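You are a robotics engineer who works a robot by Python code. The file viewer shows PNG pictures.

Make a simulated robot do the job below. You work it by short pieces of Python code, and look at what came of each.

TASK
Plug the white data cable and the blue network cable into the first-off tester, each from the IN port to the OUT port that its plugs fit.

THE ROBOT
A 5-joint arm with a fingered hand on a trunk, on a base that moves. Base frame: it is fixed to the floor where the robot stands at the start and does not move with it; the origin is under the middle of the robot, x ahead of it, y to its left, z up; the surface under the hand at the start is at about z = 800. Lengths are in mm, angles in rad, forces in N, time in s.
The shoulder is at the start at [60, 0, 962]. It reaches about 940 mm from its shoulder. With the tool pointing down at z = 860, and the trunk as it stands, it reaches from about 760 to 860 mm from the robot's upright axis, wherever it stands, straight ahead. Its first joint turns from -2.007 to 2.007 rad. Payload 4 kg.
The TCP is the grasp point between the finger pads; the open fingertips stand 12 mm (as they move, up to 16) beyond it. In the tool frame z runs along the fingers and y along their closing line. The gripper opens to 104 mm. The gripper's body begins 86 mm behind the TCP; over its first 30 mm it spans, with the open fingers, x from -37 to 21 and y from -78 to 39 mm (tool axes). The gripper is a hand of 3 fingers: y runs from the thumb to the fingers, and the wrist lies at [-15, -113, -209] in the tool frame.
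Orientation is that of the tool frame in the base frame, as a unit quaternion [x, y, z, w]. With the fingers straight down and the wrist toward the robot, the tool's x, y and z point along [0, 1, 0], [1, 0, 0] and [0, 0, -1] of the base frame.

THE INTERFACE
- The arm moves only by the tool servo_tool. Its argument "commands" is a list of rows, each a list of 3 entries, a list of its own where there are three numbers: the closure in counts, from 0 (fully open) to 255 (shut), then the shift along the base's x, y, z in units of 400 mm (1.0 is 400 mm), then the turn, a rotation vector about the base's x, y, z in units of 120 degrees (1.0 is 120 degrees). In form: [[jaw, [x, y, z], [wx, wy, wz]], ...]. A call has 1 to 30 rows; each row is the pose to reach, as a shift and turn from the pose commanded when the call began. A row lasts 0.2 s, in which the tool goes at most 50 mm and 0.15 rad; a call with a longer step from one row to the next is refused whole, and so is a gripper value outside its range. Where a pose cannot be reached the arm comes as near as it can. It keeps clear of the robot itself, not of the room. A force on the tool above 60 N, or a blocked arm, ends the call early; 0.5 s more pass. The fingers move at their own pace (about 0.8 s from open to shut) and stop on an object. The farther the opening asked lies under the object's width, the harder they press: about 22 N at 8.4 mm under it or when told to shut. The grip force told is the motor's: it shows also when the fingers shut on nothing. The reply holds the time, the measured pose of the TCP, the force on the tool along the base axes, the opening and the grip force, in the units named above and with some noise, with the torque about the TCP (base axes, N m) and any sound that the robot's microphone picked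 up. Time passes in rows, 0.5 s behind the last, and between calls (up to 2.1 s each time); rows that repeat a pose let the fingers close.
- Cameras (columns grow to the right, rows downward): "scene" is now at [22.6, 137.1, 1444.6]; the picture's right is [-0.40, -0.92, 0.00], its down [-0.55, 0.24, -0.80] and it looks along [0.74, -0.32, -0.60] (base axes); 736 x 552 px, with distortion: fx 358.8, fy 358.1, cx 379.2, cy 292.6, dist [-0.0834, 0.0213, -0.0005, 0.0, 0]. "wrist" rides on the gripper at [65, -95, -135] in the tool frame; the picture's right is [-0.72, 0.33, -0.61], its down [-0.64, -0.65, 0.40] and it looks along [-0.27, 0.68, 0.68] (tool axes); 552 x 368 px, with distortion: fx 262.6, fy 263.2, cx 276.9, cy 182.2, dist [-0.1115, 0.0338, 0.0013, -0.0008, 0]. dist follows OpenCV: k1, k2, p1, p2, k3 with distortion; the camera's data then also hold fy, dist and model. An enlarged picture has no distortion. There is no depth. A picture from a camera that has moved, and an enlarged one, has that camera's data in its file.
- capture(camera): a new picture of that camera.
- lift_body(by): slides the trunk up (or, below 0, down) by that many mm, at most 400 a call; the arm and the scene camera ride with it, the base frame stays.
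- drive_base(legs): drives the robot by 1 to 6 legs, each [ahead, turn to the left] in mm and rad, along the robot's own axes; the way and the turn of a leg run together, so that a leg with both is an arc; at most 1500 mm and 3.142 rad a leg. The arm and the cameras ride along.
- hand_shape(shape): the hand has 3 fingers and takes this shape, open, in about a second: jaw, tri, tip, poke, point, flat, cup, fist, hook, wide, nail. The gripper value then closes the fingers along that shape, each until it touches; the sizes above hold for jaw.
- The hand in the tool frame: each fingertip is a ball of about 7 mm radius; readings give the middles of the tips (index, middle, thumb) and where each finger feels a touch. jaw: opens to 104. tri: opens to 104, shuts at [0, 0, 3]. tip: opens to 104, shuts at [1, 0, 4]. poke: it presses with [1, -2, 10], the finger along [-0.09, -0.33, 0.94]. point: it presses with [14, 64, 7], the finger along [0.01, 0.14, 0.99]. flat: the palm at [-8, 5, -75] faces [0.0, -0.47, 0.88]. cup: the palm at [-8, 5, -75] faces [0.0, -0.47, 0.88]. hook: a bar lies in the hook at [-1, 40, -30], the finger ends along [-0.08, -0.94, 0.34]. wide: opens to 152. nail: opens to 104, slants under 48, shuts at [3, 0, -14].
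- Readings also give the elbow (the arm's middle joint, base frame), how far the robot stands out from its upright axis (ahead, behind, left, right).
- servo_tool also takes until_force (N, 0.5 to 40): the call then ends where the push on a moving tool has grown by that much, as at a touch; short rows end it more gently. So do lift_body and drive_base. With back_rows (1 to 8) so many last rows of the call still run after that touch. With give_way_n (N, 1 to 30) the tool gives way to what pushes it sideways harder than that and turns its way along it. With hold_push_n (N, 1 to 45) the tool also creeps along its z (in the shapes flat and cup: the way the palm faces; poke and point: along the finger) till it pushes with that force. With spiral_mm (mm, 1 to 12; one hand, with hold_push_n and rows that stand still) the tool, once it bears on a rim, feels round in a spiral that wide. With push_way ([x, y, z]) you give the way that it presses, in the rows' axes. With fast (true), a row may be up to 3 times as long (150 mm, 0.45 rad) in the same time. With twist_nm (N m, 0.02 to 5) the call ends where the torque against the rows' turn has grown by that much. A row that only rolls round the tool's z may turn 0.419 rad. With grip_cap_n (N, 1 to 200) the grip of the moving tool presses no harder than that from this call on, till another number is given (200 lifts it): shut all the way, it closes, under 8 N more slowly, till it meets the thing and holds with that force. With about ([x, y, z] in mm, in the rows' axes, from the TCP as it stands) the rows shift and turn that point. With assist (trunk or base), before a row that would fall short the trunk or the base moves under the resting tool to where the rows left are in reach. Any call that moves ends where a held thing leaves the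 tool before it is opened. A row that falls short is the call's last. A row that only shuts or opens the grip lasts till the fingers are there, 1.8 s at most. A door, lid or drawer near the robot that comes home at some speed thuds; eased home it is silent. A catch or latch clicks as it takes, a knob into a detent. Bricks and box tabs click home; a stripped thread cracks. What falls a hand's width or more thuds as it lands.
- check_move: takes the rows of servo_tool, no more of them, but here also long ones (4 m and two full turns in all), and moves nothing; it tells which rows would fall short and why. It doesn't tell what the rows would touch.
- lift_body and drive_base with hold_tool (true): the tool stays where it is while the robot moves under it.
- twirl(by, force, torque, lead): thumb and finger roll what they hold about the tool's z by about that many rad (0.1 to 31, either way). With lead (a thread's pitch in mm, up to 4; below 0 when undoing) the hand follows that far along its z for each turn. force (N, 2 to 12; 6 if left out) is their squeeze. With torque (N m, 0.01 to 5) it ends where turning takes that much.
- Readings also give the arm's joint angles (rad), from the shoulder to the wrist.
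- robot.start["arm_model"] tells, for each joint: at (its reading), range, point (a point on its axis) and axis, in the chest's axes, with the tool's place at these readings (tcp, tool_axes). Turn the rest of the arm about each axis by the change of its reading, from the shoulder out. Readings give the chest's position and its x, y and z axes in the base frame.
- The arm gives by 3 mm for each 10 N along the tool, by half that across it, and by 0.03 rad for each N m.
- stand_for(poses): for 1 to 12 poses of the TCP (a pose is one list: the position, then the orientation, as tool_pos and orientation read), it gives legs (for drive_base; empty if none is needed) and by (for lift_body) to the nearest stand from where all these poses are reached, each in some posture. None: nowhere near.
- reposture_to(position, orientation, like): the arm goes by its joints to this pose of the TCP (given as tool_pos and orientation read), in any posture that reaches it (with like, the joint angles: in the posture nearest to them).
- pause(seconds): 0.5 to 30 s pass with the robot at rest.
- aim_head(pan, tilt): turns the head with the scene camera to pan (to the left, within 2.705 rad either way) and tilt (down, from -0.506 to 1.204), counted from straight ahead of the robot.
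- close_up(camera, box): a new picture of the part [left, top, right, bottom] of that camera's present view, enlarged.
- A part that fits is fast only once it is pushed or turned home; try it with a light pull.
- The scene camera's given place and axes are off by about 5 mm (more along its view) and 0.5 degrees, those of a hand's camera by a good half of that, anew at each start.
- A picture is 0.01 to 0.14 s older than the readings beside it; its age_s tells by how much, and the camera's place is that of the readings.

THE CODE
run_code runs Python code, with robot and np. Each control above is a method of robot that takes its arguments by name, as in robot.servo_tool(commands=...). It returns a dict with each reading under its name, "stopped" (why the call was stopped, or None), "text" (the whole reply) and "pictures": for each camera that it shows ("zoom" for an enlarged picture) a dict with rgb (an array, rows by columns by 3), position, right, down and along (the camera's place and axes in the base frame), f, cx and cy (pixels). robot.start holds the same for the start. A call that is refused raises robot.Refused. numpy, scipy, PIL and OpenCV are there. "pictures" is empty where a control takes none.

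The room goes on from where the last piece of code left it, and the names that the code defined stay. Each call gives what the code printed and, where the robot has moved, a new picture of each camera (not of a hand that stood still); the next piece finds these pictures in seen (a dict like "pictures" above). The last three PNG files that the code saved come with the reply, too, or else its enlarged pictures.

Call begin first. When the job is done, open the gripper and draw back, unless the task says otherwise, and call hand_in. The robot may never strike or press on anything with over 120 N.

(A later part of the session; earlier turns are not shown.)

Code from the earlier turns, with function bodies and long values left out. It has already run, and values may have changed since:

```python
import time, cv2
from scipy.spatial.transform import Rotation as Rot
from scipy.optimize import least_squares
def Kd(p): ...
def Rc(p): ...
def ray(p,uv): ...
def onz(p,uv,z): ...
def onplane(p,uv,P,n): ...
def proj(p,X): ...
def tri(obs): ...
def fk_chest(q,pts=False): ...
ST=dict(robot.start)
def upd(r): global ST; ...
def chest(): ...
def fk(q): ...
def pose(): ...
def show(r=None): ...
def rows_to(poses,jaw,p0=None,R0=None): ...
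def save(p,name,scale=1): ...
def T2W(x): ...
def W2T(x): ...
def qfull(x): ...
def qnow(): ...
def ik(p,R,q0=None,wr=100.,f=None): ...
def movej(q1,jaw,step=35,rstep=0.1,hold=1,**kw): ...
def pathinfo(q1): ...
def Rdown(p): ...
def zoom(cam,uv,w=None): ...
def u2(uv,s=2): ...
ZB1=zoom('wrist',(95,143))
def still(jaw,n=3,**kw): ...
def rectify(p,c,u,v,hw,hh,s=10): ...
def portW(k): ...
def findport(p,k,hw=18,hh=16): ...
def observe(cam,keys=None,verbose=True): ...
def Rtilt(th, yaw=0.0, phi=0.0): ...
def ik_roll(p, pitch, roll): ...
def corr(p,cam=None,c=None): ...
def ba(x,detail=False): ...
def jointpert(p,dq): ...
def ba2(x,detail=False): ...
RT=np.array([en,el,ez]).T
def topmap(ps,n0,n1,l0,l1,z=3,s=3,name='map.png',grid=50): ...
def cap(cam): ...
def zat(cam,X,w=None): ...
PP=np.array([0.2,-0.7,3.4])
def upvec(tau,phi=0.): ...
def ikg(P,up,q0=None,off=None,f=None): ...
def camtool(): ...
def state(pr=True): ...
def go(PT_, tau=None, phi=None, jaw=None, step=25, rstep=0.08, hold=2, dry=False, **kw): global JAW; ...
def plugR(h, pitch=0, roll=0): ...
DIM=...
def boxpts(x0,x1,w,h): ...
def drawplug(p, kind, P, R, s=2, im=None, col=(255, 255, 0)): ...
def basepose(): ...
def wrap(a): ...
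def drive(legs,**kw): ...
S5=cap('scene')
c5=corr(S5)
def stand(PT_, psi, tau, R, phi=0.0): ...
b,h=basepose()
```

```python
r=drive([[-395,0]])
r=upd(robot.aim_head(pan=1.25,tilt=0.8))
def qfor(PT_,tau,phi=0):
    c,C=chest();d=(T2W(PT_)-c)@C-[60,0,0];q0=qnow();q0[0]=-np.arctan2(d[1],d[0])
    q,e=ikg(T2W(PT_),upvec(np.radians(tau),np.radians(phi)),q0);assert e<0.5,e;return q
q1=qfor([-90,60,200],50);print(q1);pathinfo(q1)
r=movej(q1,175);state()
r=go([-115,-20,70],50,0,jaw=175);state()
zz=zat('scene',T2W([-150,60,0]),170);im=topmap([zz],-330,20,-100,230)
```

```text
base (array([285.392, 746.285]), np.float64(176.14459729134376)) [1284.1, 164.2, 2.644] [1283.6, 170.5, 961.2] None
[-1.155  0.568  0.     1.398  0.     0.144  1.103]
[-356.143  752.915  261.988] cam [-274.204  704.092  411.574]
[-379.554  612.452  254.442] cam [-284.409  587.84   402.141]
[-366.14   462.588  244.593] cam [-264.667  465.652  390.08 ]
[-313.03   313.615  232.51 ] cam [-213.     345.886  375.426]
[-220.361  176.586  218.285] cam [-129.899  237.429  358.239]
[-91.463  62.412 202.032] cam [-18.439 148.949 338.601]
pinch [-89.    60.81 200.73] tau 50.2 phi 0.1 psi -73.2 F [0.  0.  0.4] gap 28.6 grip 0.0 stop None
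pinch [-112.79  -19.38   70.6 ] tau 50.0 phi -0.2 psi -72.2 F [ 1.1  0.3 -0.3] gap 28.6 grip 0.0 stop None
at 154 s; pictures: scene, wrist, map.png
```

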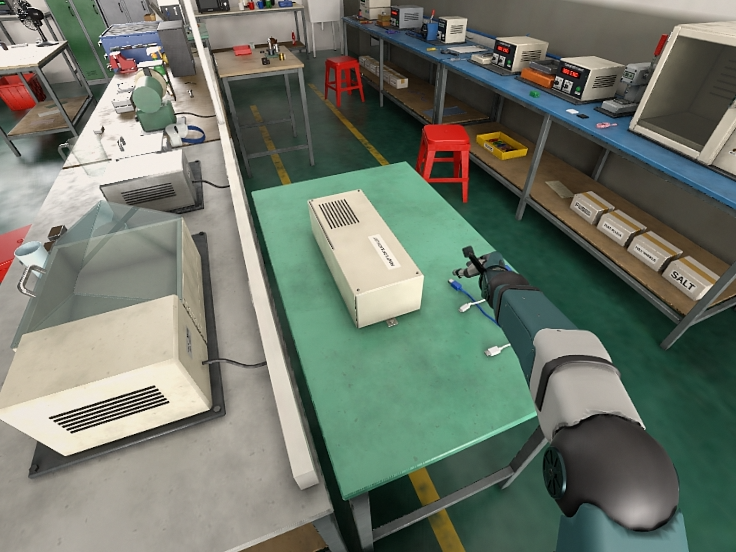

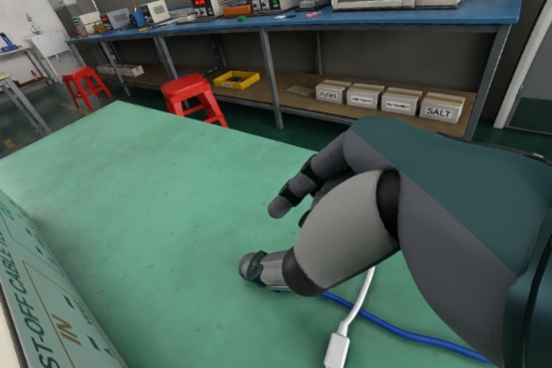

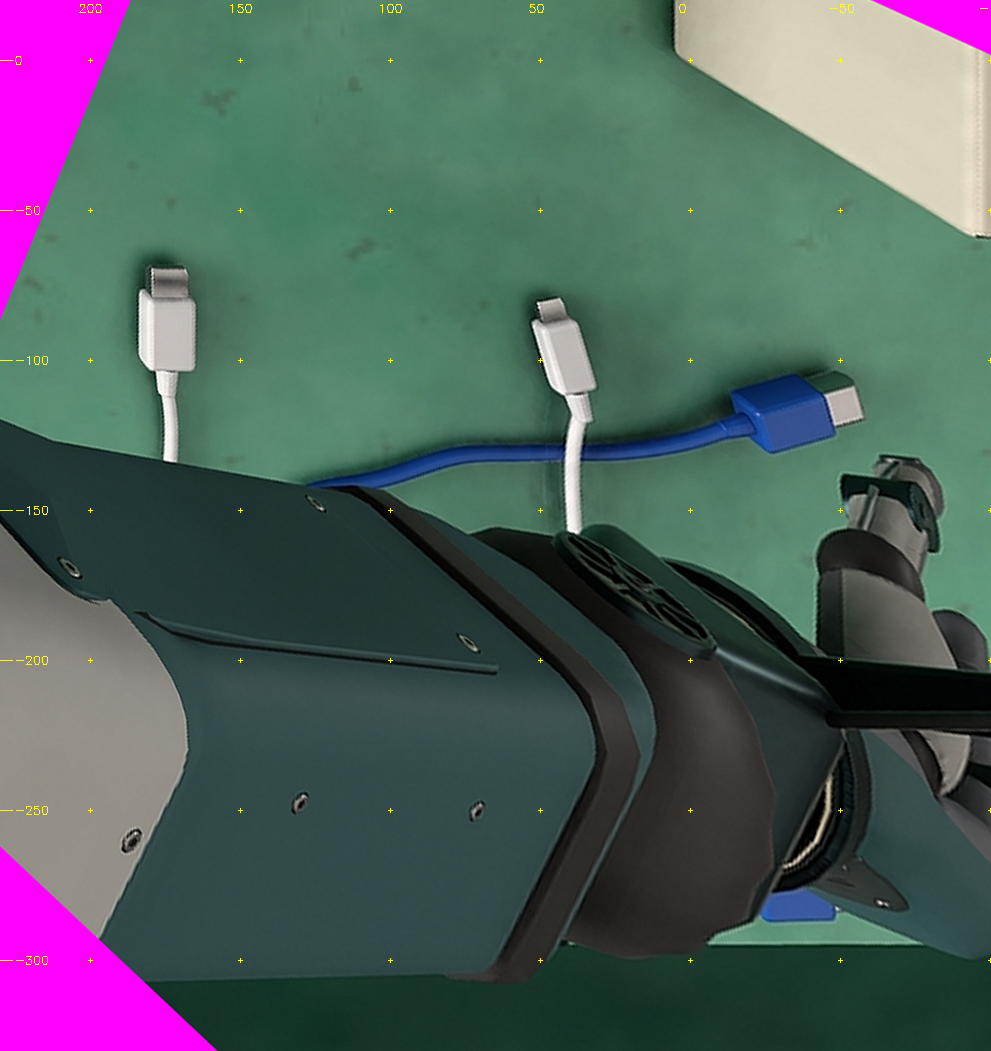

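```python
from scipy.ndimage import map_coordinates
from scipy.spatial import ConvexHull
_sp=np.array([[np.cos(a)*np.cos(b),np.sin(a)*np.cos(b),np.sin(b)] for a in np.radians([0,30,60,90]) for b in np.radians([0,30,60,90])])
_sg=np.array([[a,b,c] for a in(1,-1) for b in(1,-1) for c in(1,-1)])
DIM['N'].update(W=14.5,l=13,r=1.3,c=1.5,t=1.0,rc=0.6);DIM['A'].update(r=1.3,c=1.2,t=0.7,rc=0.5);DIM['C'].update(r=1.3,c=1.0,t=0.5,rc=0.5)
def model(d):
    h=np.array([d['L']/2,d['W']/2,d['H']/2])-d['r']
    B=(_sg[:,None,:]*(h+d['r']*_sp)[None]).reshape(-1,3)-[d['L']/2,0,0]
    M=[]
    for x,t in ((0,0),(d['l']-d['c'],0),(d['l'],d['t'])):
        for sy in(1,-1):
            for sz in(1,-1):
                for a in np.radians([0,45,90]): M.append([x,sy*(d['w']/2-t-d['rc']+d['rc']*np.cos(a)),sz*(d['h']/2-t-d['rc']+d['rc']*np.sin(a))])
    C=np.array([[x,r*np.cos(a),r*np.sin(a)] for x,r in((-d['L'],3.8),(-d['L']-25,6)) for a in np.linspace(0,6.28,12)])
    return B,np.array(M),C
def pj(pc,X):
    c=(X-pc['position'])@np.array([pc['right'],pc['down'],pc['along']]).T;return c[:,:2]/c[:,2:]*pc['f']+[pc['cx'],pc['cy']]
def hull(uv):
    h=ConvexHull(uv);return uv[h.vertices],h.equations
def sdist(eq,pts): return (pts@eq[:,:2].T+eq[:,2]).max(1)
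def edgepts(z,pc,d,P,R,rng,excl,thr=4):
    B,M,C=model(d);H=[hull(pj(pc,P+X@R.T)) for X in (B,M,C)]
    g=cv2.GaussianBlur(cv2.cvtColor(z['rgb'],cv2.COLOR_RGB2LAB).astype('f4'),(0,0),0.7);out=[]
    behind=(pc['position']-P)@R[:,0]<0
    for i in (0,1):
        V=H[i][0];pts=[];nn=[]
        for a,b in zip(V,np.roll(V,-1,0)):
            L=np.linalg.norm(b-a)
            if L<3: continue
            for s in (np.arange(int(L/3))+.5)/int(L/3): pts.append(a+(b-a)*s);nn.append(np.array([(b-a)[1],-(b-a)[0]])/L)
        pts=np.array(pts);nn=np.array(nn);ok=sdist(H[2][1],pts)>1
        if i==1: ok=sdist(H[0][1],pts)>2
        if i==0 and not behind: ok&=sdist(H[1][1],pts)>2
        for poly in excl or []: ok&=np.array([cv2.pointPolygonTest(np.array(poly,'f4')/2,(float(u),float(v)),False)<0 for u,v in pts])
        ok&=(pts[:,0]>3)&(pts[:,1]>3)&(pts[:,0]<g.shape[1]-4)&(pts[:,1]<g.shape[0]-4)
        t=np.arange(-rng,rng+.01,0.25)
        for p_,n_ in zip(pts[ok],nn[ok]):
            xy=p_+t[:,None]*n_;v=np.stack([map_coordinates(g[...,k],[xy[:,1],xy[:,0]],order=1,mode='nearest') for k in range(3)],1)*[0.6,1.5,1.5]
            gr=np.linalg.norm(np.gradient(v,0.25,axis=0),axis=1);gr=np.convolve(gr,np.ones(5)/5,'same');j=gr.argmax()
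            if gr[j]>thr and 1<j<len(t)-2: out.append((i,xy[j]))
    return out
def fitplug(zs,kind,x0,sig,excl=None,free=(),rngs=(10,6,3,2),name='fit.png',pcs=None,frame=None):
    # x = n,l,z of the body's front-face centre (table frame), heading,pitch,roll (deg); sig: prior widths
    d=dict(DIM[kind]);x0=np.array(x0,float);x=np.r_[x0,[d[k] for k in free]];pcs=pcs or [corr(z) for z in zs];excl=excl or [None]*len(zs)
    def un(x):
        dd=dict(d);dd.update(zip(free,x[6:]));return dd,T2W(x[:3]),RT@plugR(*x[3:6])
    for rng in rngs:
        dd,P,R=un(x);E=[edgepts(z,pc,dd,P,R,rng,ex) for z,pc,ex in zip(zs,pcs,excl)]
        def res(x):
            dd,P,R=un(x);B,M,C=model(dd);o=[]
            for pc,e in zip(pcs,E):
                for i,X in enumerate((B,M)):
                    pts=np.array([p for j,p in e if j==i])
                    if len(pts): o.append(sdist(hull(pj(pc,P+X@R.T))[1],pts)/max(0.5,rng/5))
            return np.concatenate(o)
        def resall(x):
            r_=res(x);r_=np.sign(r_)*np.sqrt(np.log1p(r_**2))
            return np.r_[r_*0.6,(x[:6]-x0)/sig,(x[6:]-[d[k] for k in free])/0.7]
        s=least_squares(resall,x,diff_step=None,x_scale=1.0,max_nfev=25);x=s.x
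    sd=np.sqrt(np.diag(np.linalg.inv(s.jac.T@s.jac)));dd,P,R=un(x);ims=[]
    for z,pc,e in zip(zs,pcs,E):
        im=cv2.resize(z['rgb'],None,fx=2,fy=2,interpolation=cv2.INTER_CUBIC)
        for X,c in zip(model(dd)[:2],((255,255,0),(255,0,255))):
            cv2.polylines(im,[(((hull(pj(pc,P+X@R.T))[0]+.5)*2-.5)*16).astype('i4')],True,c,1,cv2.LINE_AA,4)
        for j,p_ in e: cv2.circle(im,tuple(np.round((p_+.5)*2-.5).astype(int)),1,(255,0,0),-1)
        ims.append(im)
    if name:
        for i,im in enumerate(ims): save(im,name.replace('.png',f'{i}.png'))
    print('fit',x.round(2),'sd',sd.round(2),'med res',np.median(np.abs(res(x))).round(2),len(res(x)));return x
def back(PT_,psi,tau,s):
    a=np.radians(psi);t=np.radians(tau);return np.array(PT_)+s*np.array([-np.cos(a)*np.sin(t),-np.sin(a)*np.sin(t),np.cos(t)])
r=go(back([-110,-31,9],-72,50,45),50,0,jaw=165);state()
z1=zat('wrist',T2W([-108,-38,6]))
x=fitplug([ZB1],'N',[-127.5,-42.7,6,-90,0,0],[3,3,.05,5,.1,.1],free=('L','W','H','l','w','h','r','c','t'),name='b.png')
x=fitplug([z1],'N',[-107,-42,6,-72,0,0],[3,3,.1,5,.5,.5],rngs=(20,10,6,3,2),name='a.png')
```

```text
pinch [-121.68    2.54   37.65] tau 49.7 phi 0.1 psi -73.2 F [0.3 0.9 0.1] gap 33.6 grip 0.1 stop None
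fit [-127.85  -42.09    6.    -91.28    0.      0.     24.2    14.57   13.24   13.3    11.99    7.65    1.63    2.02    1.23] sd [0.04 0.08 0.05 0.1  0.1  0.1  0.1  0.22 0.26 0.08 0.36 0.6  0.2  0.15 0.12] med res 0.59 223
fit [-107.82  -39.94    6.04  -73.63   -0.78    0.67] sd [0.04 0.09 0.1  0.2  0.34 0.37] med res 1.47 192
at 155 s; pictures: scene, wrist, b0.png, a0.png
```

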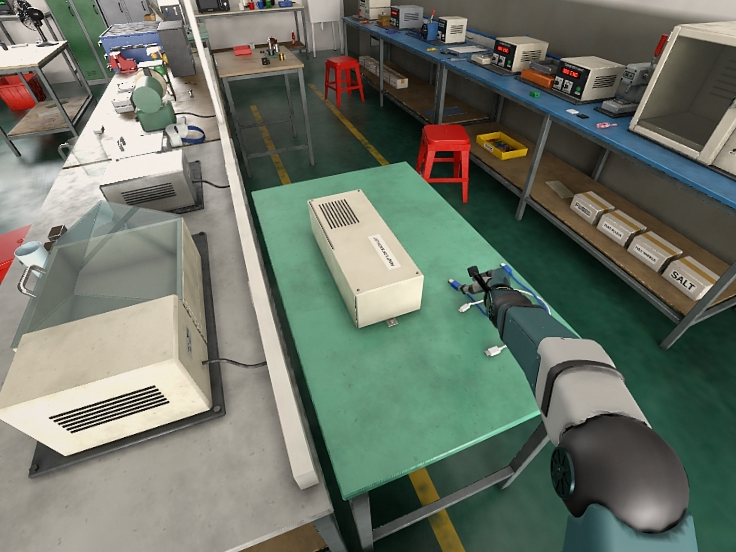

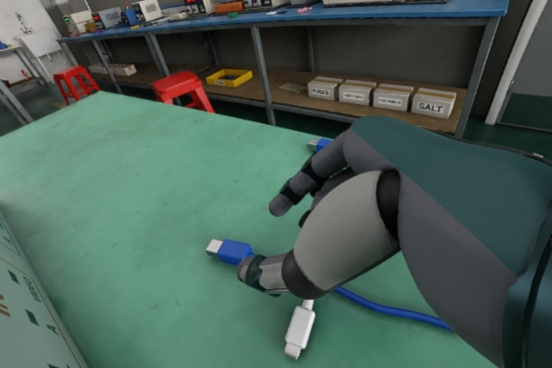

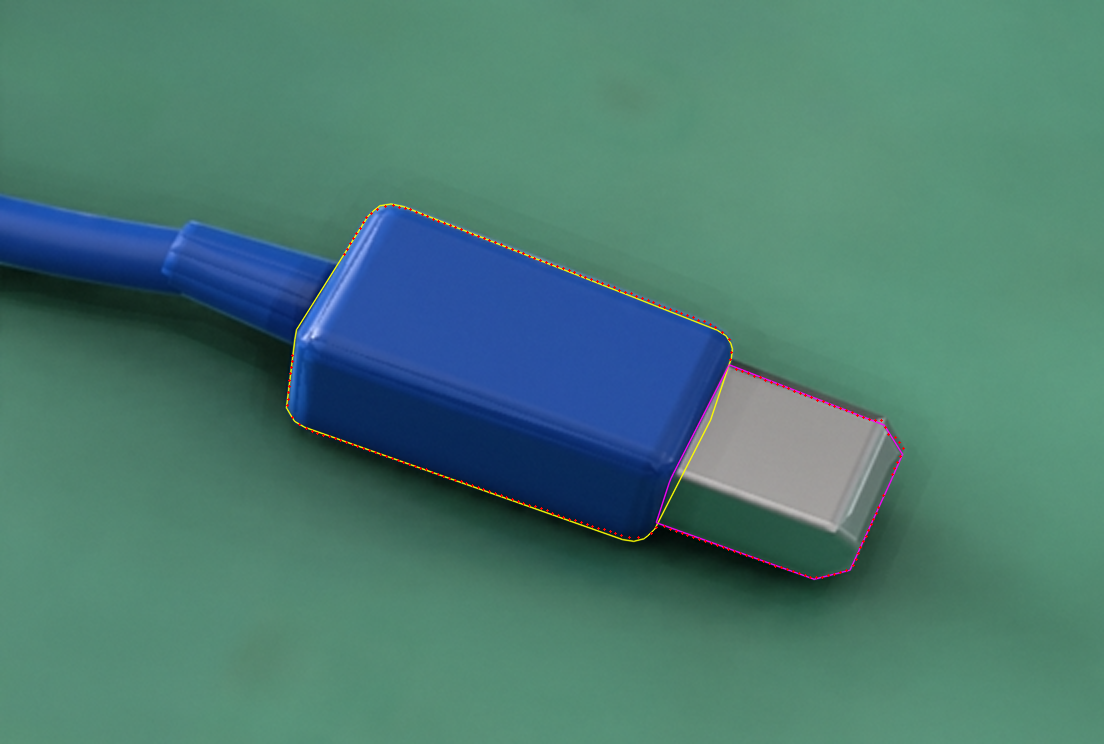

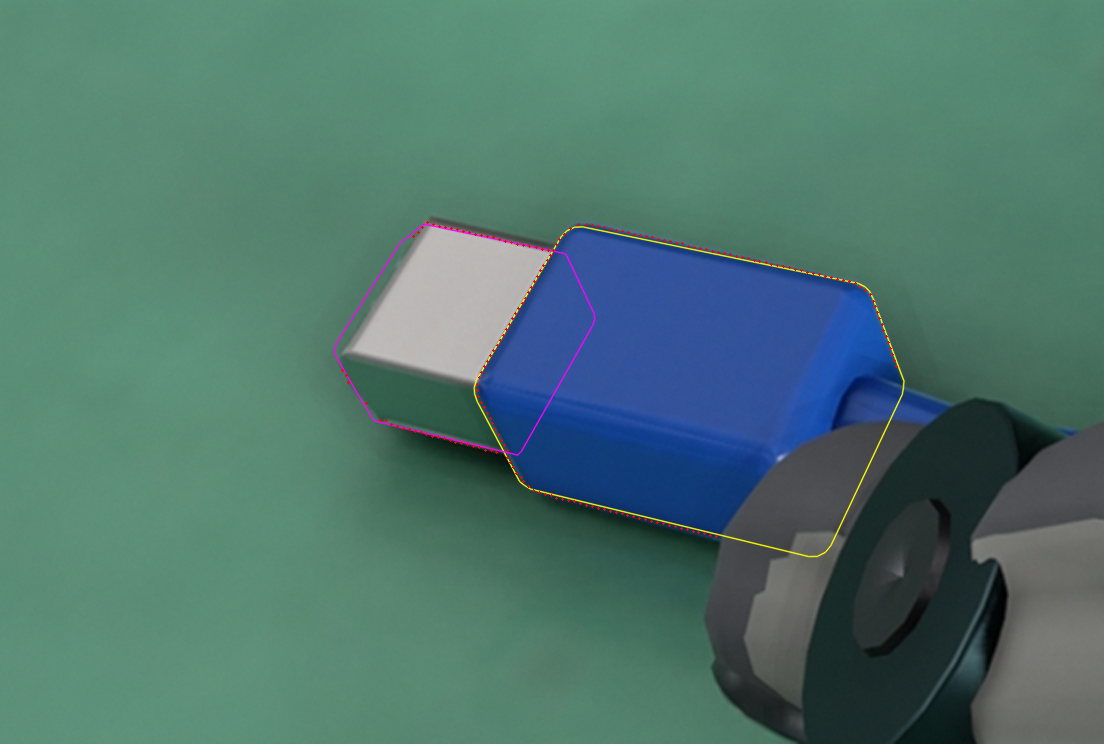

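```python
import inspect
def edgepts(z,pc,d,P,R,rng,excl,thr=2.5):
    B,M,C=model(d);H=[hull(pj(pc,P+X@R.T)) for X in (B,M,C)]
    g=cv2.GaussianBlur(cv2.cvtColor(z['rgb'],cv2.COLOR_RGB2LAB).astype('f4'),(0,0),0.6);out=[]
    behind=(pc['position']-P)@R[:,0]<0
    for i in (0,1):
        V=H[i][0];pts=[];nn=[]
        for a,b in zip(V,np.roll(V,-1,0)):
            L=np.linalg.norm(b-a)
            if L<3: continue
            for s in (np.arange(int(L/3))+.5)/int(L/3): pts.append(a+(b-a)*s);nn.append(np.array([(b-a)[1],-(b-a)[0]])/L)
        pts=np.array(pts);nn=np.array(nn);ok=sdist(H[2][1],pts)>1
        if i==1: ok=sdist(H[0][1],pts)>2
        if i==0 and not behind: ok&=sdist(H[1][1],pts)>2
        for poly in excl or []: ok&=np.array([cv2.pointPolygonTest(np.array(poly,'f4')/2,(float(u),float(v)),False)<0 for u,v in pts])
        ok&=(pts[:,0]>3)&(pts[:,1]>3)&(pts[:,0]<g.shape[1]-4)&(pts[:,1]<g.shape[0]-4)
        t=np.arange(-rng,(max(rng,5) if i==1 else rng)+.01,0.25)
        for p_,n_ in zip(pts[ok],nn[ok]):
            xy=p_+t[:,None]*n_;v=np.stack([map_coordinates(g[...,k],[xy[:,1],xy[:,0]],order=1,mode='nearest') for k in range(3)],1)*[0.6,1.5,1.5]
            gr=np.linalg.norm(np.gradient(v,0.25,axis=0),axis=1);gr=np.convolve(gr,np.ones(5)/5,'same');j=gr.argmax()
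            if i==1 and rng<=6:
                pk=[k for k in range(2,len(t)-2) if gr[k]>=gr[k-1] and gr[k]>=gr[k+1] and gr[k]>max(thr,0.25*gr.max()) and k-j<20]
                if pk: j=max(pk)
            if gr[j]>thr and 1<j<len(t)-2: out.append((i,xy[j]))
    return out
DIM['N'].update(L=24,W=15,H=13,r=1.5,l=13.2,w=11.9,h=8.1,c=2,t=1.2,rc=0.5)
x=fitplug([ZB1],'N',[-127.5,-42.3,6.5,-90,0,0],[3,3,.05,5,.1,.1],free=('L','W','H','l','w','h','r','c','t'),name=None,rngs=(6,4,3,3))
x=fitplug([z1],'N',[-107.8,-40,6.5,-73.6,0,0],[3,3,.1,5,.2,.2],free=('L','W','H','l','w','h','r'),rngs=(6,4,3,3),name='a.png')
```

```text
fit [-127.92  -42.16    6.5   -90.52   -0.      0.     24.23   14.94   12.87   13.24   12.29    8.12    1.83    2.02    1.3 ] sd [0.04 0.11 0.05 0.1  0.1  0.1  0.14 0.21 0.3  0.12 0.36 0.59 0.16 0.22 0.12] med res 0.34 225
fit [-107.84  -39.52    6.5   -74.42   -0.01   -0.04   23.98   14.69   13.21   12.58   12.85    6.95    1.76] sd [0.04 0.12 0.1  0.14 0.19 0.19 0.17 0.16 0.16 0.13 0.1  0.2  0.25] med res 0.4 229
at 155 s; pictures: a0.png
```

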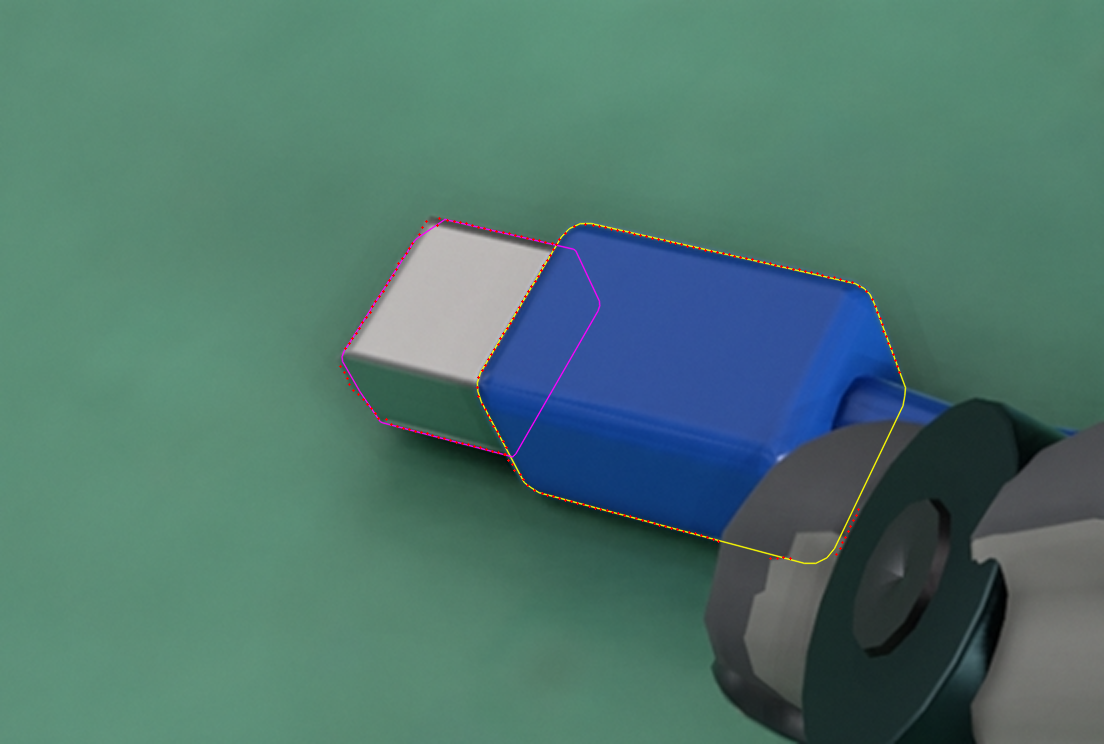

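```python
DIM['N'].update(L=24,W=15,H=13,r=1.7,l=13.1,w=11.9,h=8.1,c=1.6,t=1.3,rc=0.5)
G=np.array([-111.5,-26.7,8.5])
r=go(G+[0,0,14],50,0,jaw=165);state()
for i in range(2): r=upd(robot.pause(seconds=1));state()
r=go(G+[0,0,14],50,0,hold=3);state()
r=upd(robot.pause(seconds=1));state()
r=go(G+[0,0,8],50,0,step=2,hold=3);state()
r=upd(robot.pause(seconds=1));state()
z1=zoom('wrist',(248,235),110);save(z1,'a.png',2)
```

```text
pinch [-112.16  -28.53   23.14] tau 50.3 phi 0.3 psi -71.8 F [ 0.2  0.8 -0.7] gap 33.6 grip 0.0 stop None
pinch [-112.21  -28.53   22.6 ] tau 50.3 phi 0.3 psi -71.8 F [ 0.4 -0.2  0. ] gap 33.6 grip 0.0 stop None
pinch [-112.21  -28.52   22.59] tau 50.3 phi 0.3 psi -71.8 F [0.2 0.2 0.1] gap 33.6 grip 0.1 stop None
pinch [-110.99  -26.96   22.57] tau 49.9 phi -0.1 psi -71.7 F [0.1 0.6 0.7] gap 33.6 grip 0.1 stop None
pinch [-110.99  -26.98   22.59] tau 49.9 phi -0.1 psi -71.7 F [ 0.4 -0.  -0.2] gap 33.6 grip 0.0 stop None
pinch [-111.63  -25.86   16.33] tau 49.9 phi -0.1 psi -71.8 F [-0.5 -0.3 -0.5] gap 33.6 grip 0.1 stop None
pinch [-111.63  -25.87   16.33] tau 49.9 phi -0.1 psi -71.8 F [ 1.  -1.   0.2] gap 33.6 grip 0.1 stop None
at 162 s; pictures: scene, wrist, a.png
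```

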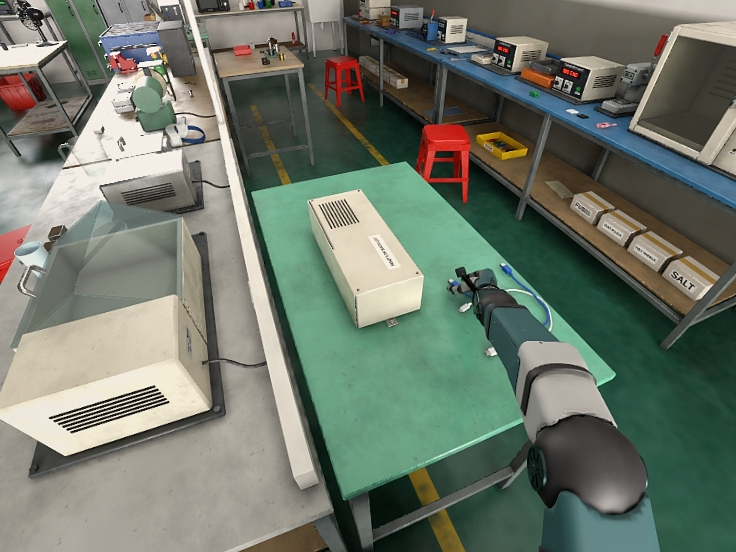

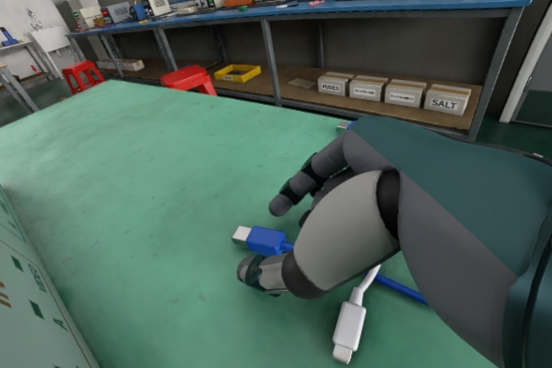

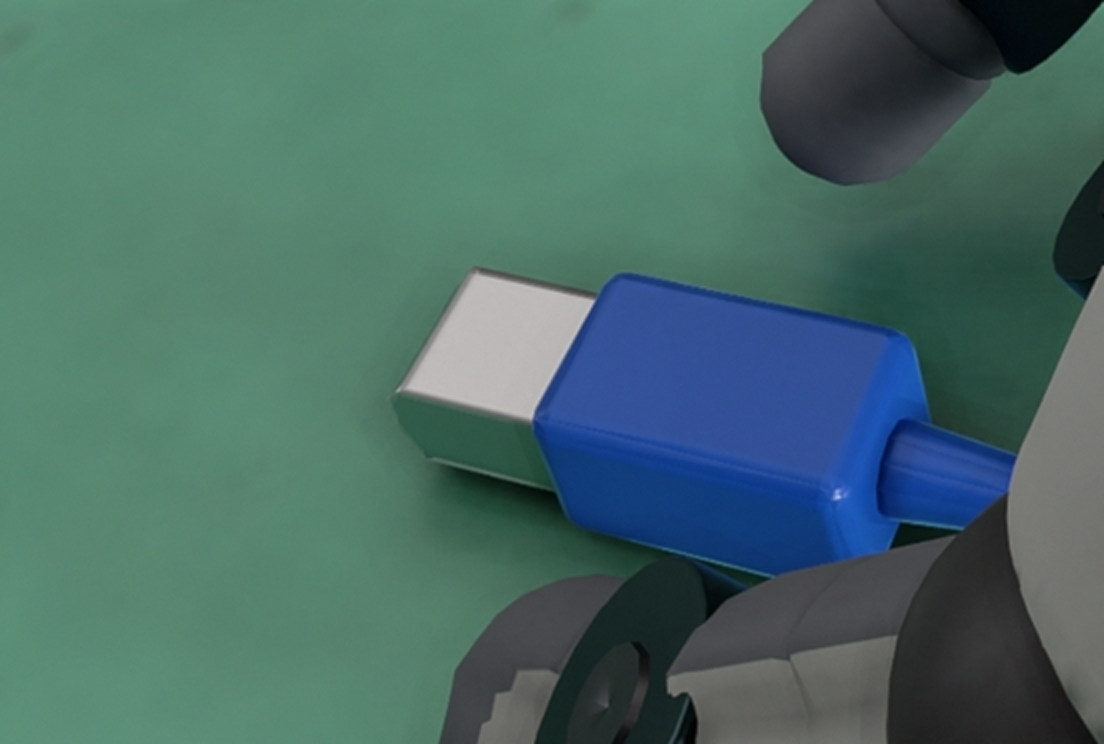

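```python
JAW=185;r=still(JAW,3)
r=go(G+[0,0,-3],50,0,step=1,until_force=2);P,_,_,_=state();print(r.get('touch'),r['fingertips'])
```

```text
STOP stopped in row 10: the force on the tool changed by as much as was asked; the commanded pose now lies on the row's line, as far along as the tool got
pinch [-111.52  -27.46    9.56] tau 50.3 phi 0.2 psi -71.8 F [-0.8  0.2  1. ] gap 29.5 grip 0.0 stop stopped in row 10: the force on the tool changed by as much as was asked; the commanded pose now lies on the row's line, as far along as the tool got
[None, None, [-5.8, -24.2, 10.7]] [[0.3, 21.3, 3.5], [-9.9, -3.8, -46.7], [1.1, -22.3, 3.7]]
at 166 s; pictures: scene, wrist
```

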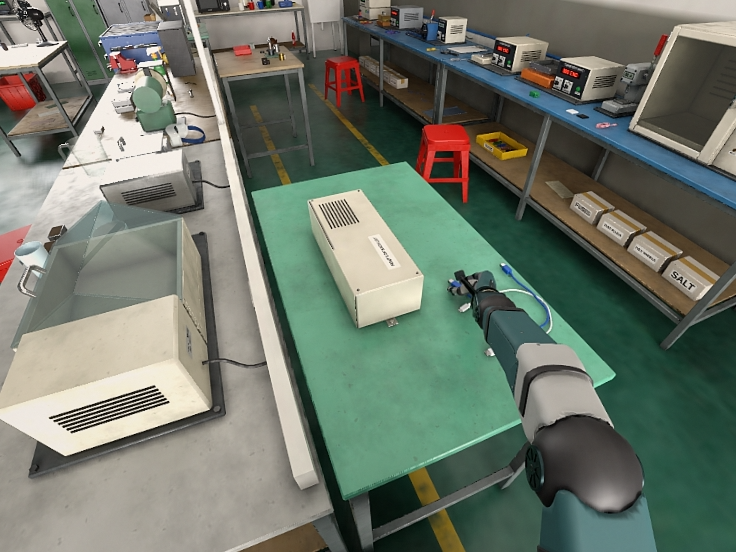

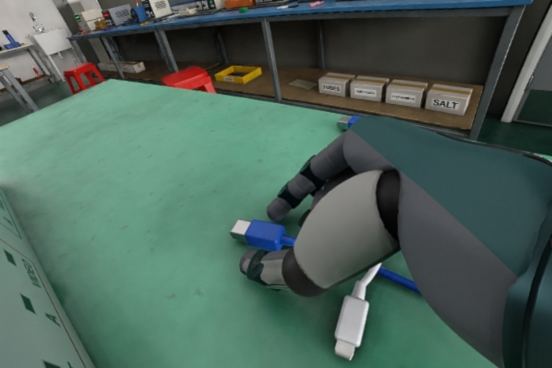

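```python
JAW=255;r=still(255,8,grip_cap_n=5);state();print(r.get('touch'),r['fingertips'])
z0=zoom('wrist',(248,235),92)
r=still(255,6,grip_cap_n=16);state();print(r.get('touch'),r['fingertips'],r.get('mean force'))
z1=zoom('wrist',(248,235),92)
THUMB=[(560,470),(700,380),(900,380),(1104,300),(1104,744),(500,744)]
save(z0,'b.png',2);save(z1,'a.png',2)
```

```text
pinch [-111.51  -27.44    9.54] tau 50.3 phi 0.2 psi -71.8 F [0.4 0.7 1.3] gap 11.6 grip 2.8 stop None
[[0.8, 8.0, 3.7], None, [-0.5, -9.4, 4.4]] [[1.0, 13.6, 4.3], [-8.9, -3.4, -52.3], [0.9, -12.7, 2.6]]
pinch [-111.64  -27.51    9.48] tau 50.3 phi 0.2 psi -71.8 F [-0.1  0.9  1.1] gap 9.9 grip 7.6 stop None
[[1.3, 7.6, 3.7], None, [0.3, -7.0, 3.9]] [[-0.1, 13.1, 3.8], [-7.9, -2.1, -58.1], [1.6, -11.5, 3.1]] [-0.19, -0.09, 1.0]
at 170 s; pictures: scene, wrist, b.png, a.png
```

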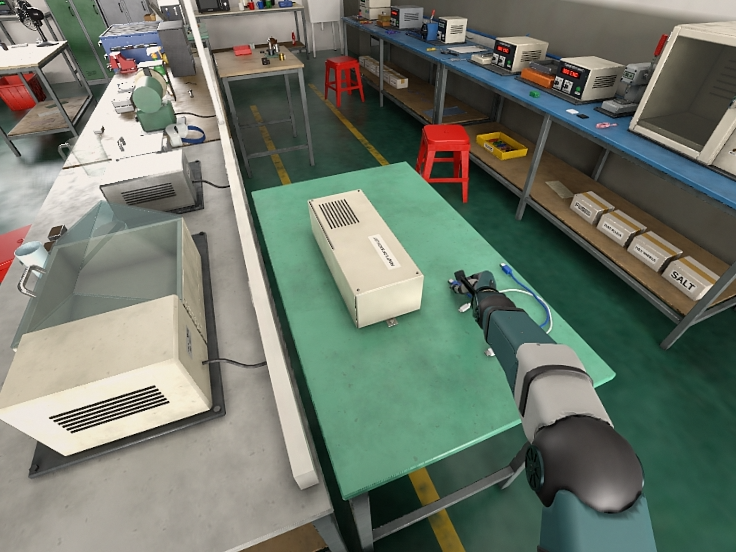

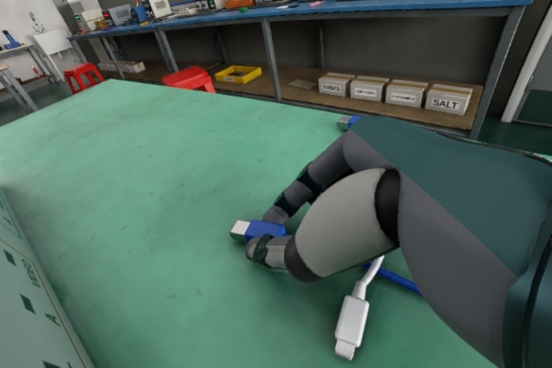

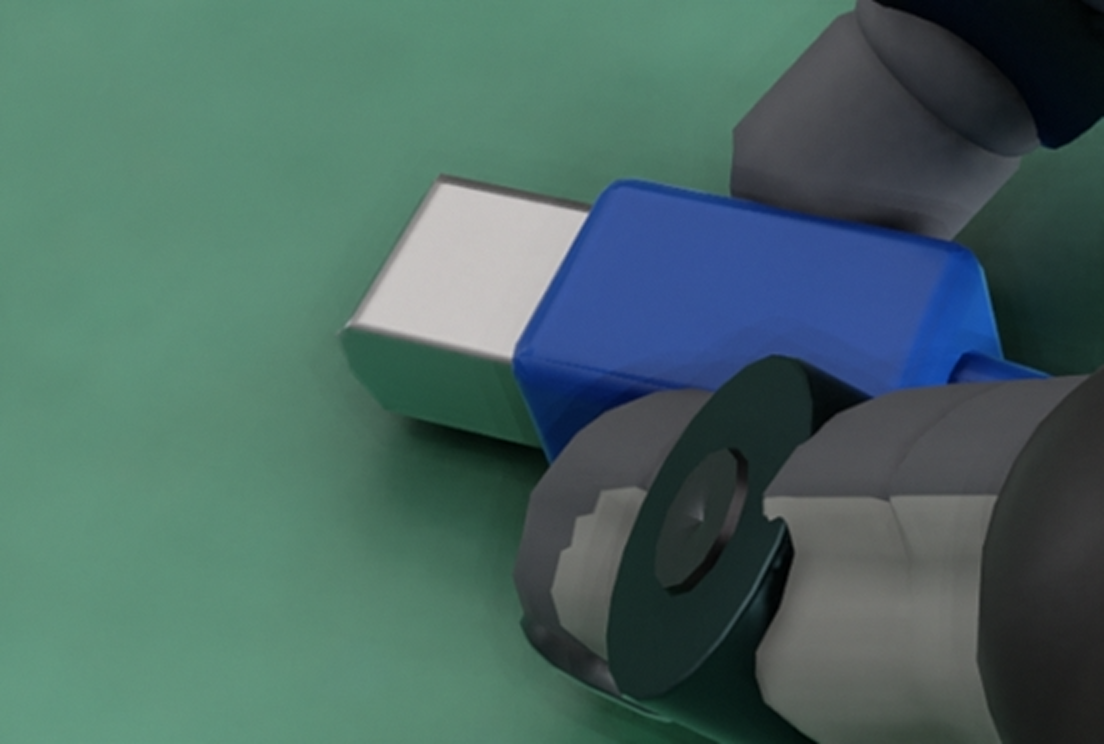

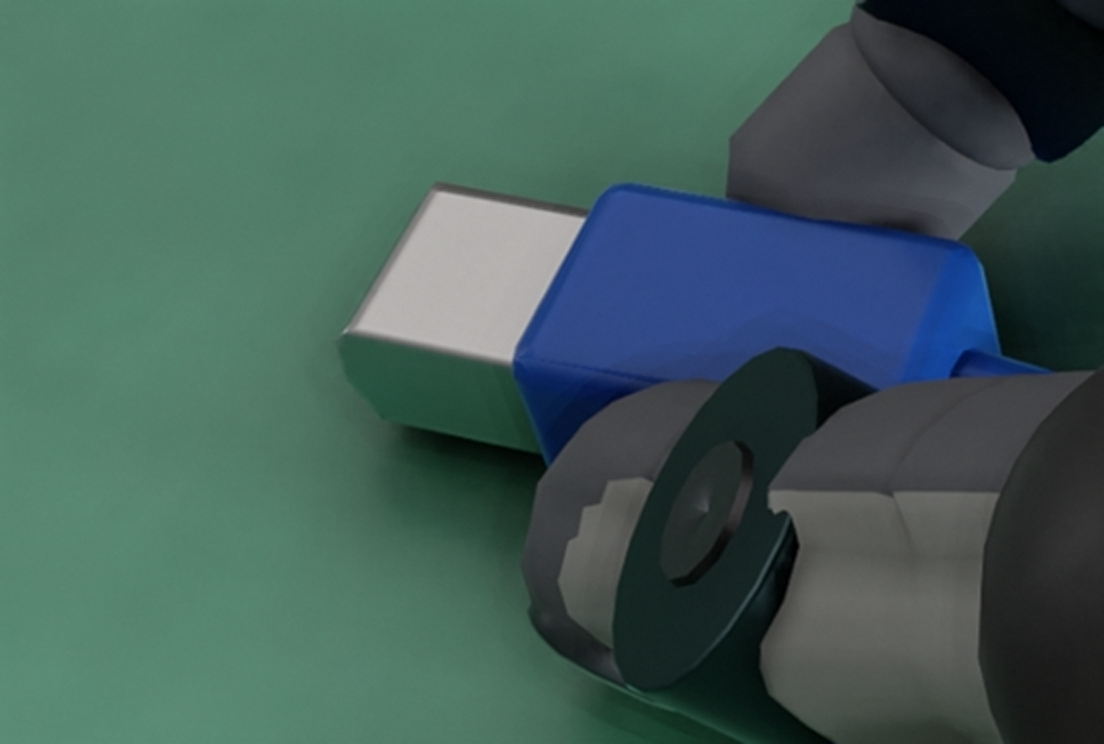

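```python
def x2tool(x):
    p,R=camtool();return R.T@(T2W(x[:3])-p),R.T@RT@plugR(*x[3:6])
def tool2x(H,pr=None):
    p,R=pr or camtool();e=Rot.from_matrix(RT.T@R@H[1]).as_euler('ZYX',degrees=True)
    return np.r_[W2T(p+R@H[0]),e[0],-e[1],e[2]]
def relx(H,tau=50):
    # plug relative to the pinch point, in a level frame of a hand at this tilt
    R=RT.T@Rtilt(np.radians(tau));e=Rot.from_matrix(R@H[1]).as_euler('ZYX',degrees=True)
    return np.r_[R@(H[0]-PP),e[0],-e[1],e[2]]
THUMB=[(530,470),(570,420),(640,375),(720,365),(770,335),(830,350),(880,375),(1104,355),(1104,744),(500,744)]
x=fitplug([z1],'N',[-107.8,-39.8,6.5,-73,0,0],[3,3,.1,5,1,1],excl=[[THUMB]],rngs=(10,6,4,3,3),name='a.png')
HB=x2tool(x);print(relx(HB))
r=still(255,5,grip_cap_n=200);state()
P,_,_,_=state(False);r=go(P+[0,0,30],50,0,step=6);state();print(r.get('touch'))
def inhand(kind,H,sig=(1,1,1,4,6,6),name='b.png',excl=None,rngs=(10,6,4,3,3),uv=(248,235),tau=50):
    z=zoom('wrist',uv,92);x=fitplug([z],kind,tool2x(H),np.array(sig),excl=[excl or [THUMB]],rngs=rngs,name=name)
    H2=x2tool(x);print('in hand',relx(H2,tau).round(2));return H2,x,z
HB2,x,z=inhand('N',HB)
```

```text
fit [-108.48  -41.21    6.57  -73.01   -0.58    0.97] sd [0.05 0.08 0.09 0.22 0.3  0.55] med res 1.0 208
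[13.988 -1.26  -2.981 -1.176 -0.848  1.153]
pinch [-111.7   -27.43    9.5 ] tau 50.3 phi 0.2 psi -71.8 F [-1.2 -0.8  0.8] gap 8.9 grip 10.3 stop None
pinch [-110.73  -26.47   40.79] tau 49.9 phi -0.1 psi -71.9 F [ 0.3  0.3 -0.6] gap 8.9 grip 9.7 stop None
[[0.8, 7.8, 4.6], None, [1.0, -7.1, 3.3]]
fit [-107.15  -39.61   38.65  -74.67   -1.63   -1.14] sd [0.15 0.24 0.31 0.25 0.25 0.68] med res 0.79 214
in hand [13.61 -0.7  -2.09 -2.8  -1.48 -1.27]
at 172 s; pictures: scene, wrist, a0.png, b0.png
```

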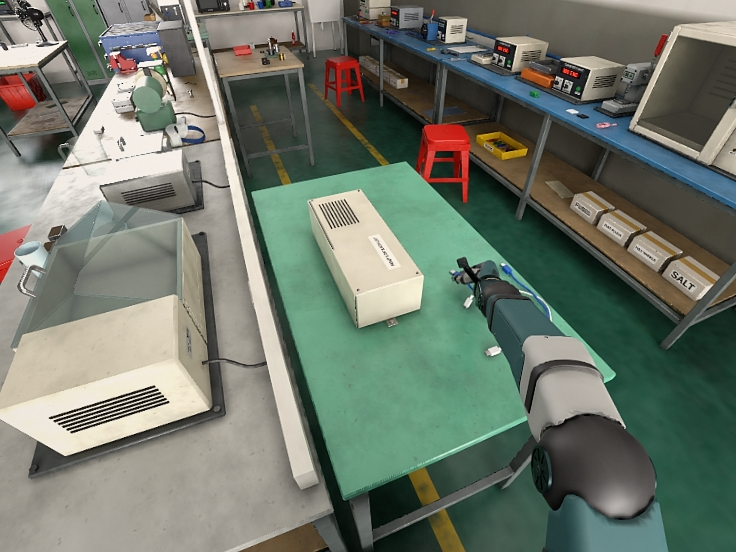

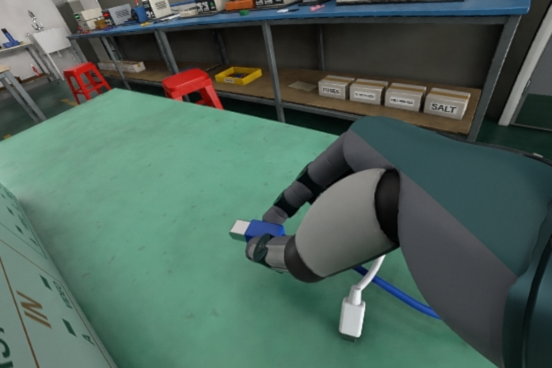

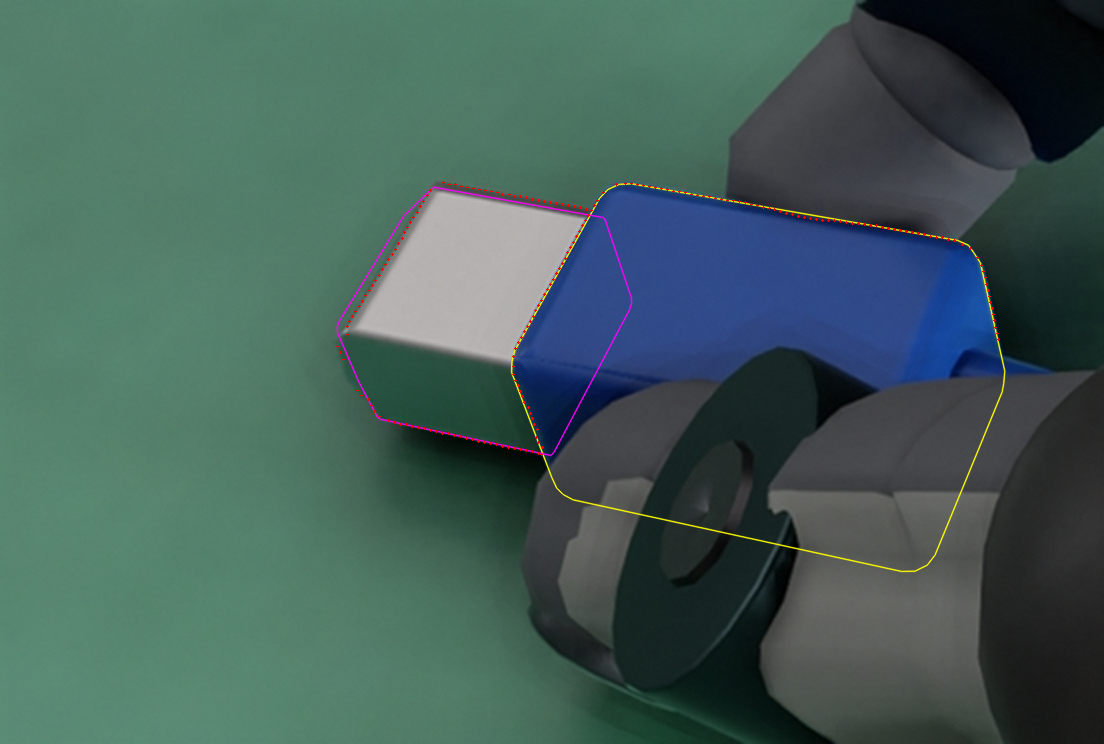

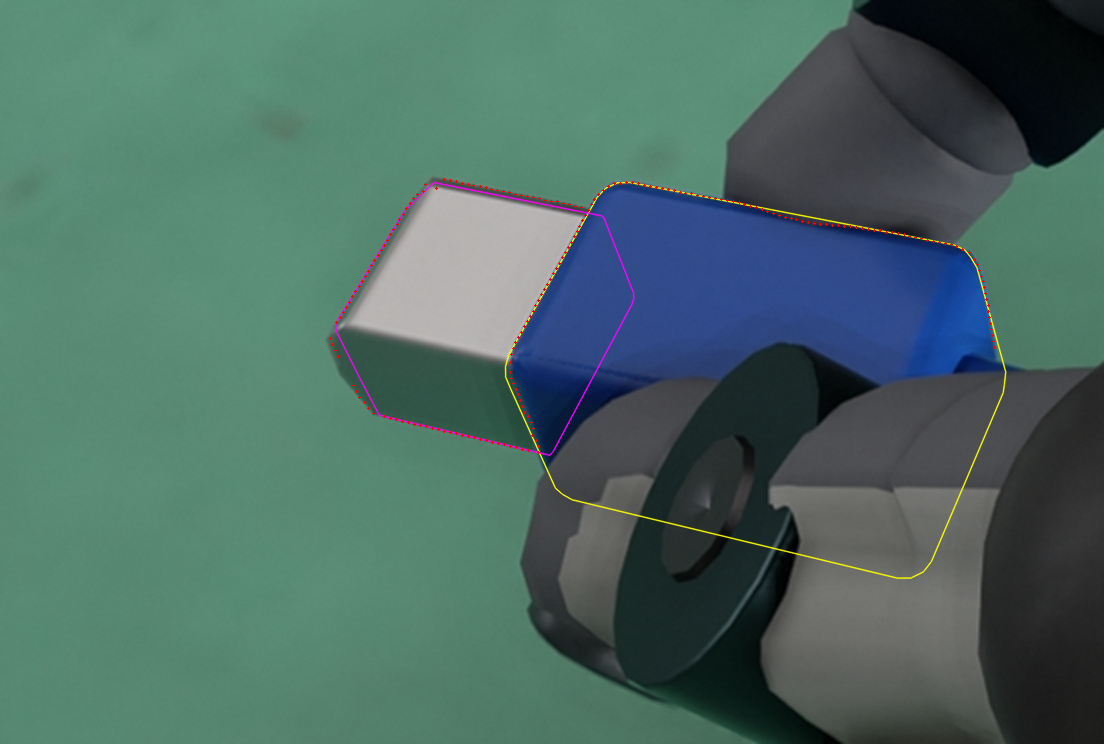

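```python
r=go([-75,-10,55],50,0,step=8);state();w1=cap('wrist')
r=go([-45,20,65],50,0,step=8);state();w2=cap('wrist')
save(np.hstack([w1['rgb'],w2['rgb']]),'a.png')
zz=zat('scene',T2W([-100,60,20]),130);save(zz,'b.png')
```

```text
pinch [-76.17 -11.07  54.97] tau 50.0 phi -0.2 psi -70.2 F [0.6 0.6 0.3] gap 8.9 grip 9.9 stop None
pinch [-45.09  22.21  64.73] tau 50.0 phi -0.0 psi -68.9 F [-0.4  0.2 -0.3] gap 8.9 grip 10.0 stop None
at 179 s; pictures: scene, wrist, a.png, b.png
```

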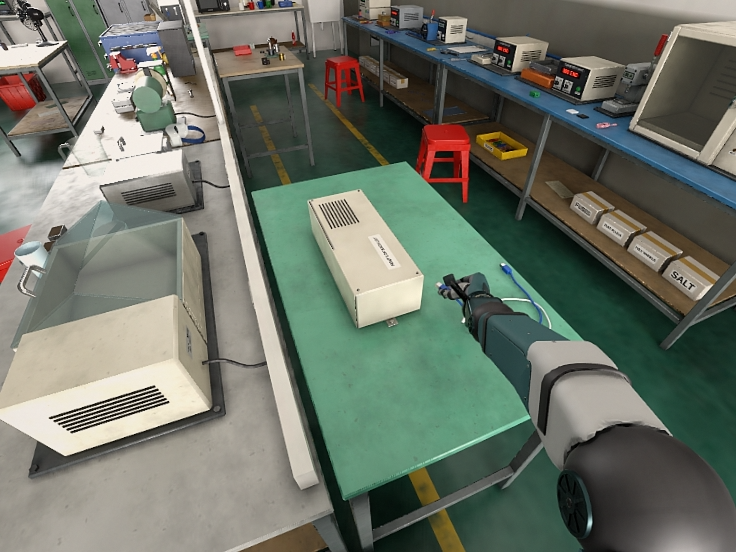

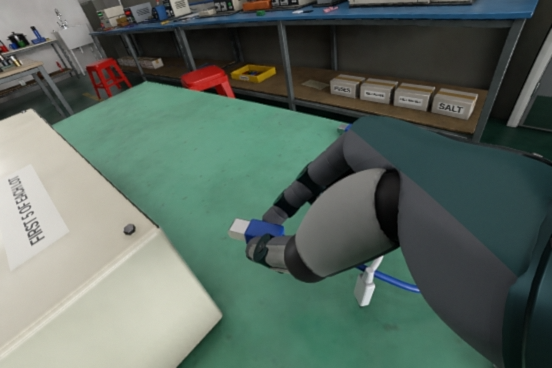

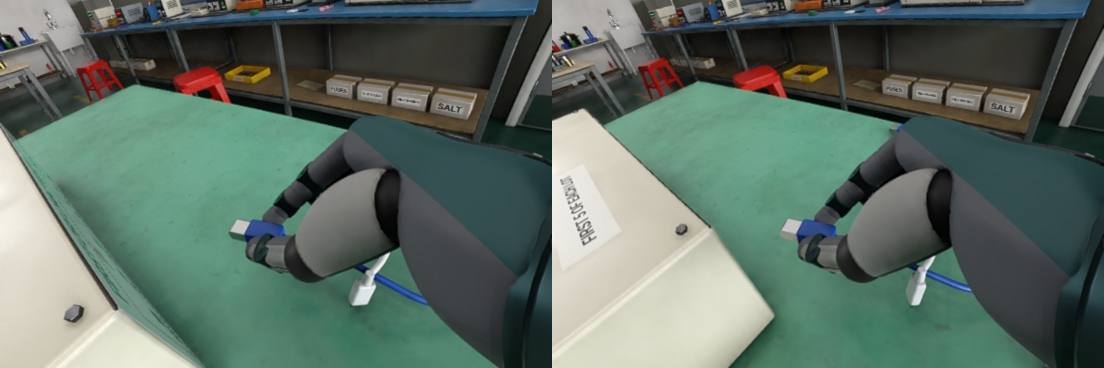

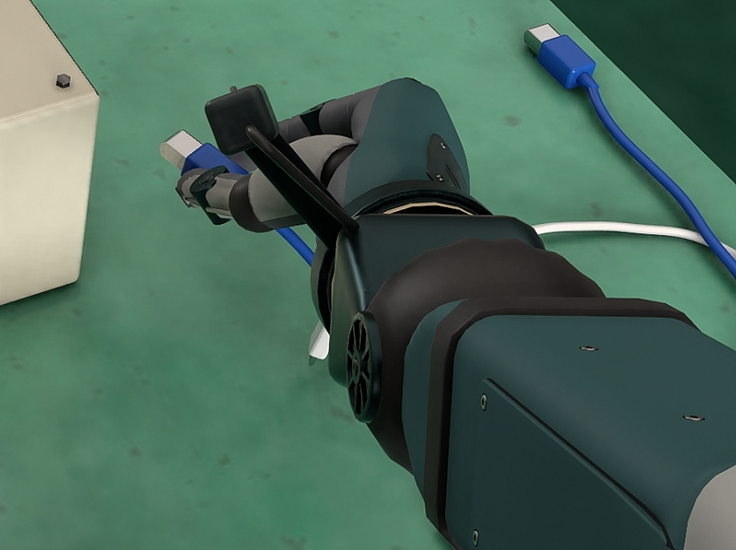

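```python
r=go([-45,20,100],50,0,step=8);state();w1=cap('wrist')
r=go([-35,25,135],50,0,step=8);state();w2=cap('wrist')
save(np.hstack([w1['rgb'],w2['rgb']]),'a.png')
zz=zat('scene',T2W([-120,80,30]),180);save(zz,'b.png')
```

```text
pinch [-42.96  18.33 100.1 ] tau 50.0 phi -0.1 psi -68.8 F [ 0.1  0.4 -0.4] gap 8.8 grip 10.1 stop None
pinch [-35.69  24.65 134.47] tau 49.9 phi 0.3 psi -68.2 F [-0.1  0.2 -0.1] gap 9.2 grip 9.5 stop None
at 183 s; pictures: scene, wrist, a.png, b.png
```

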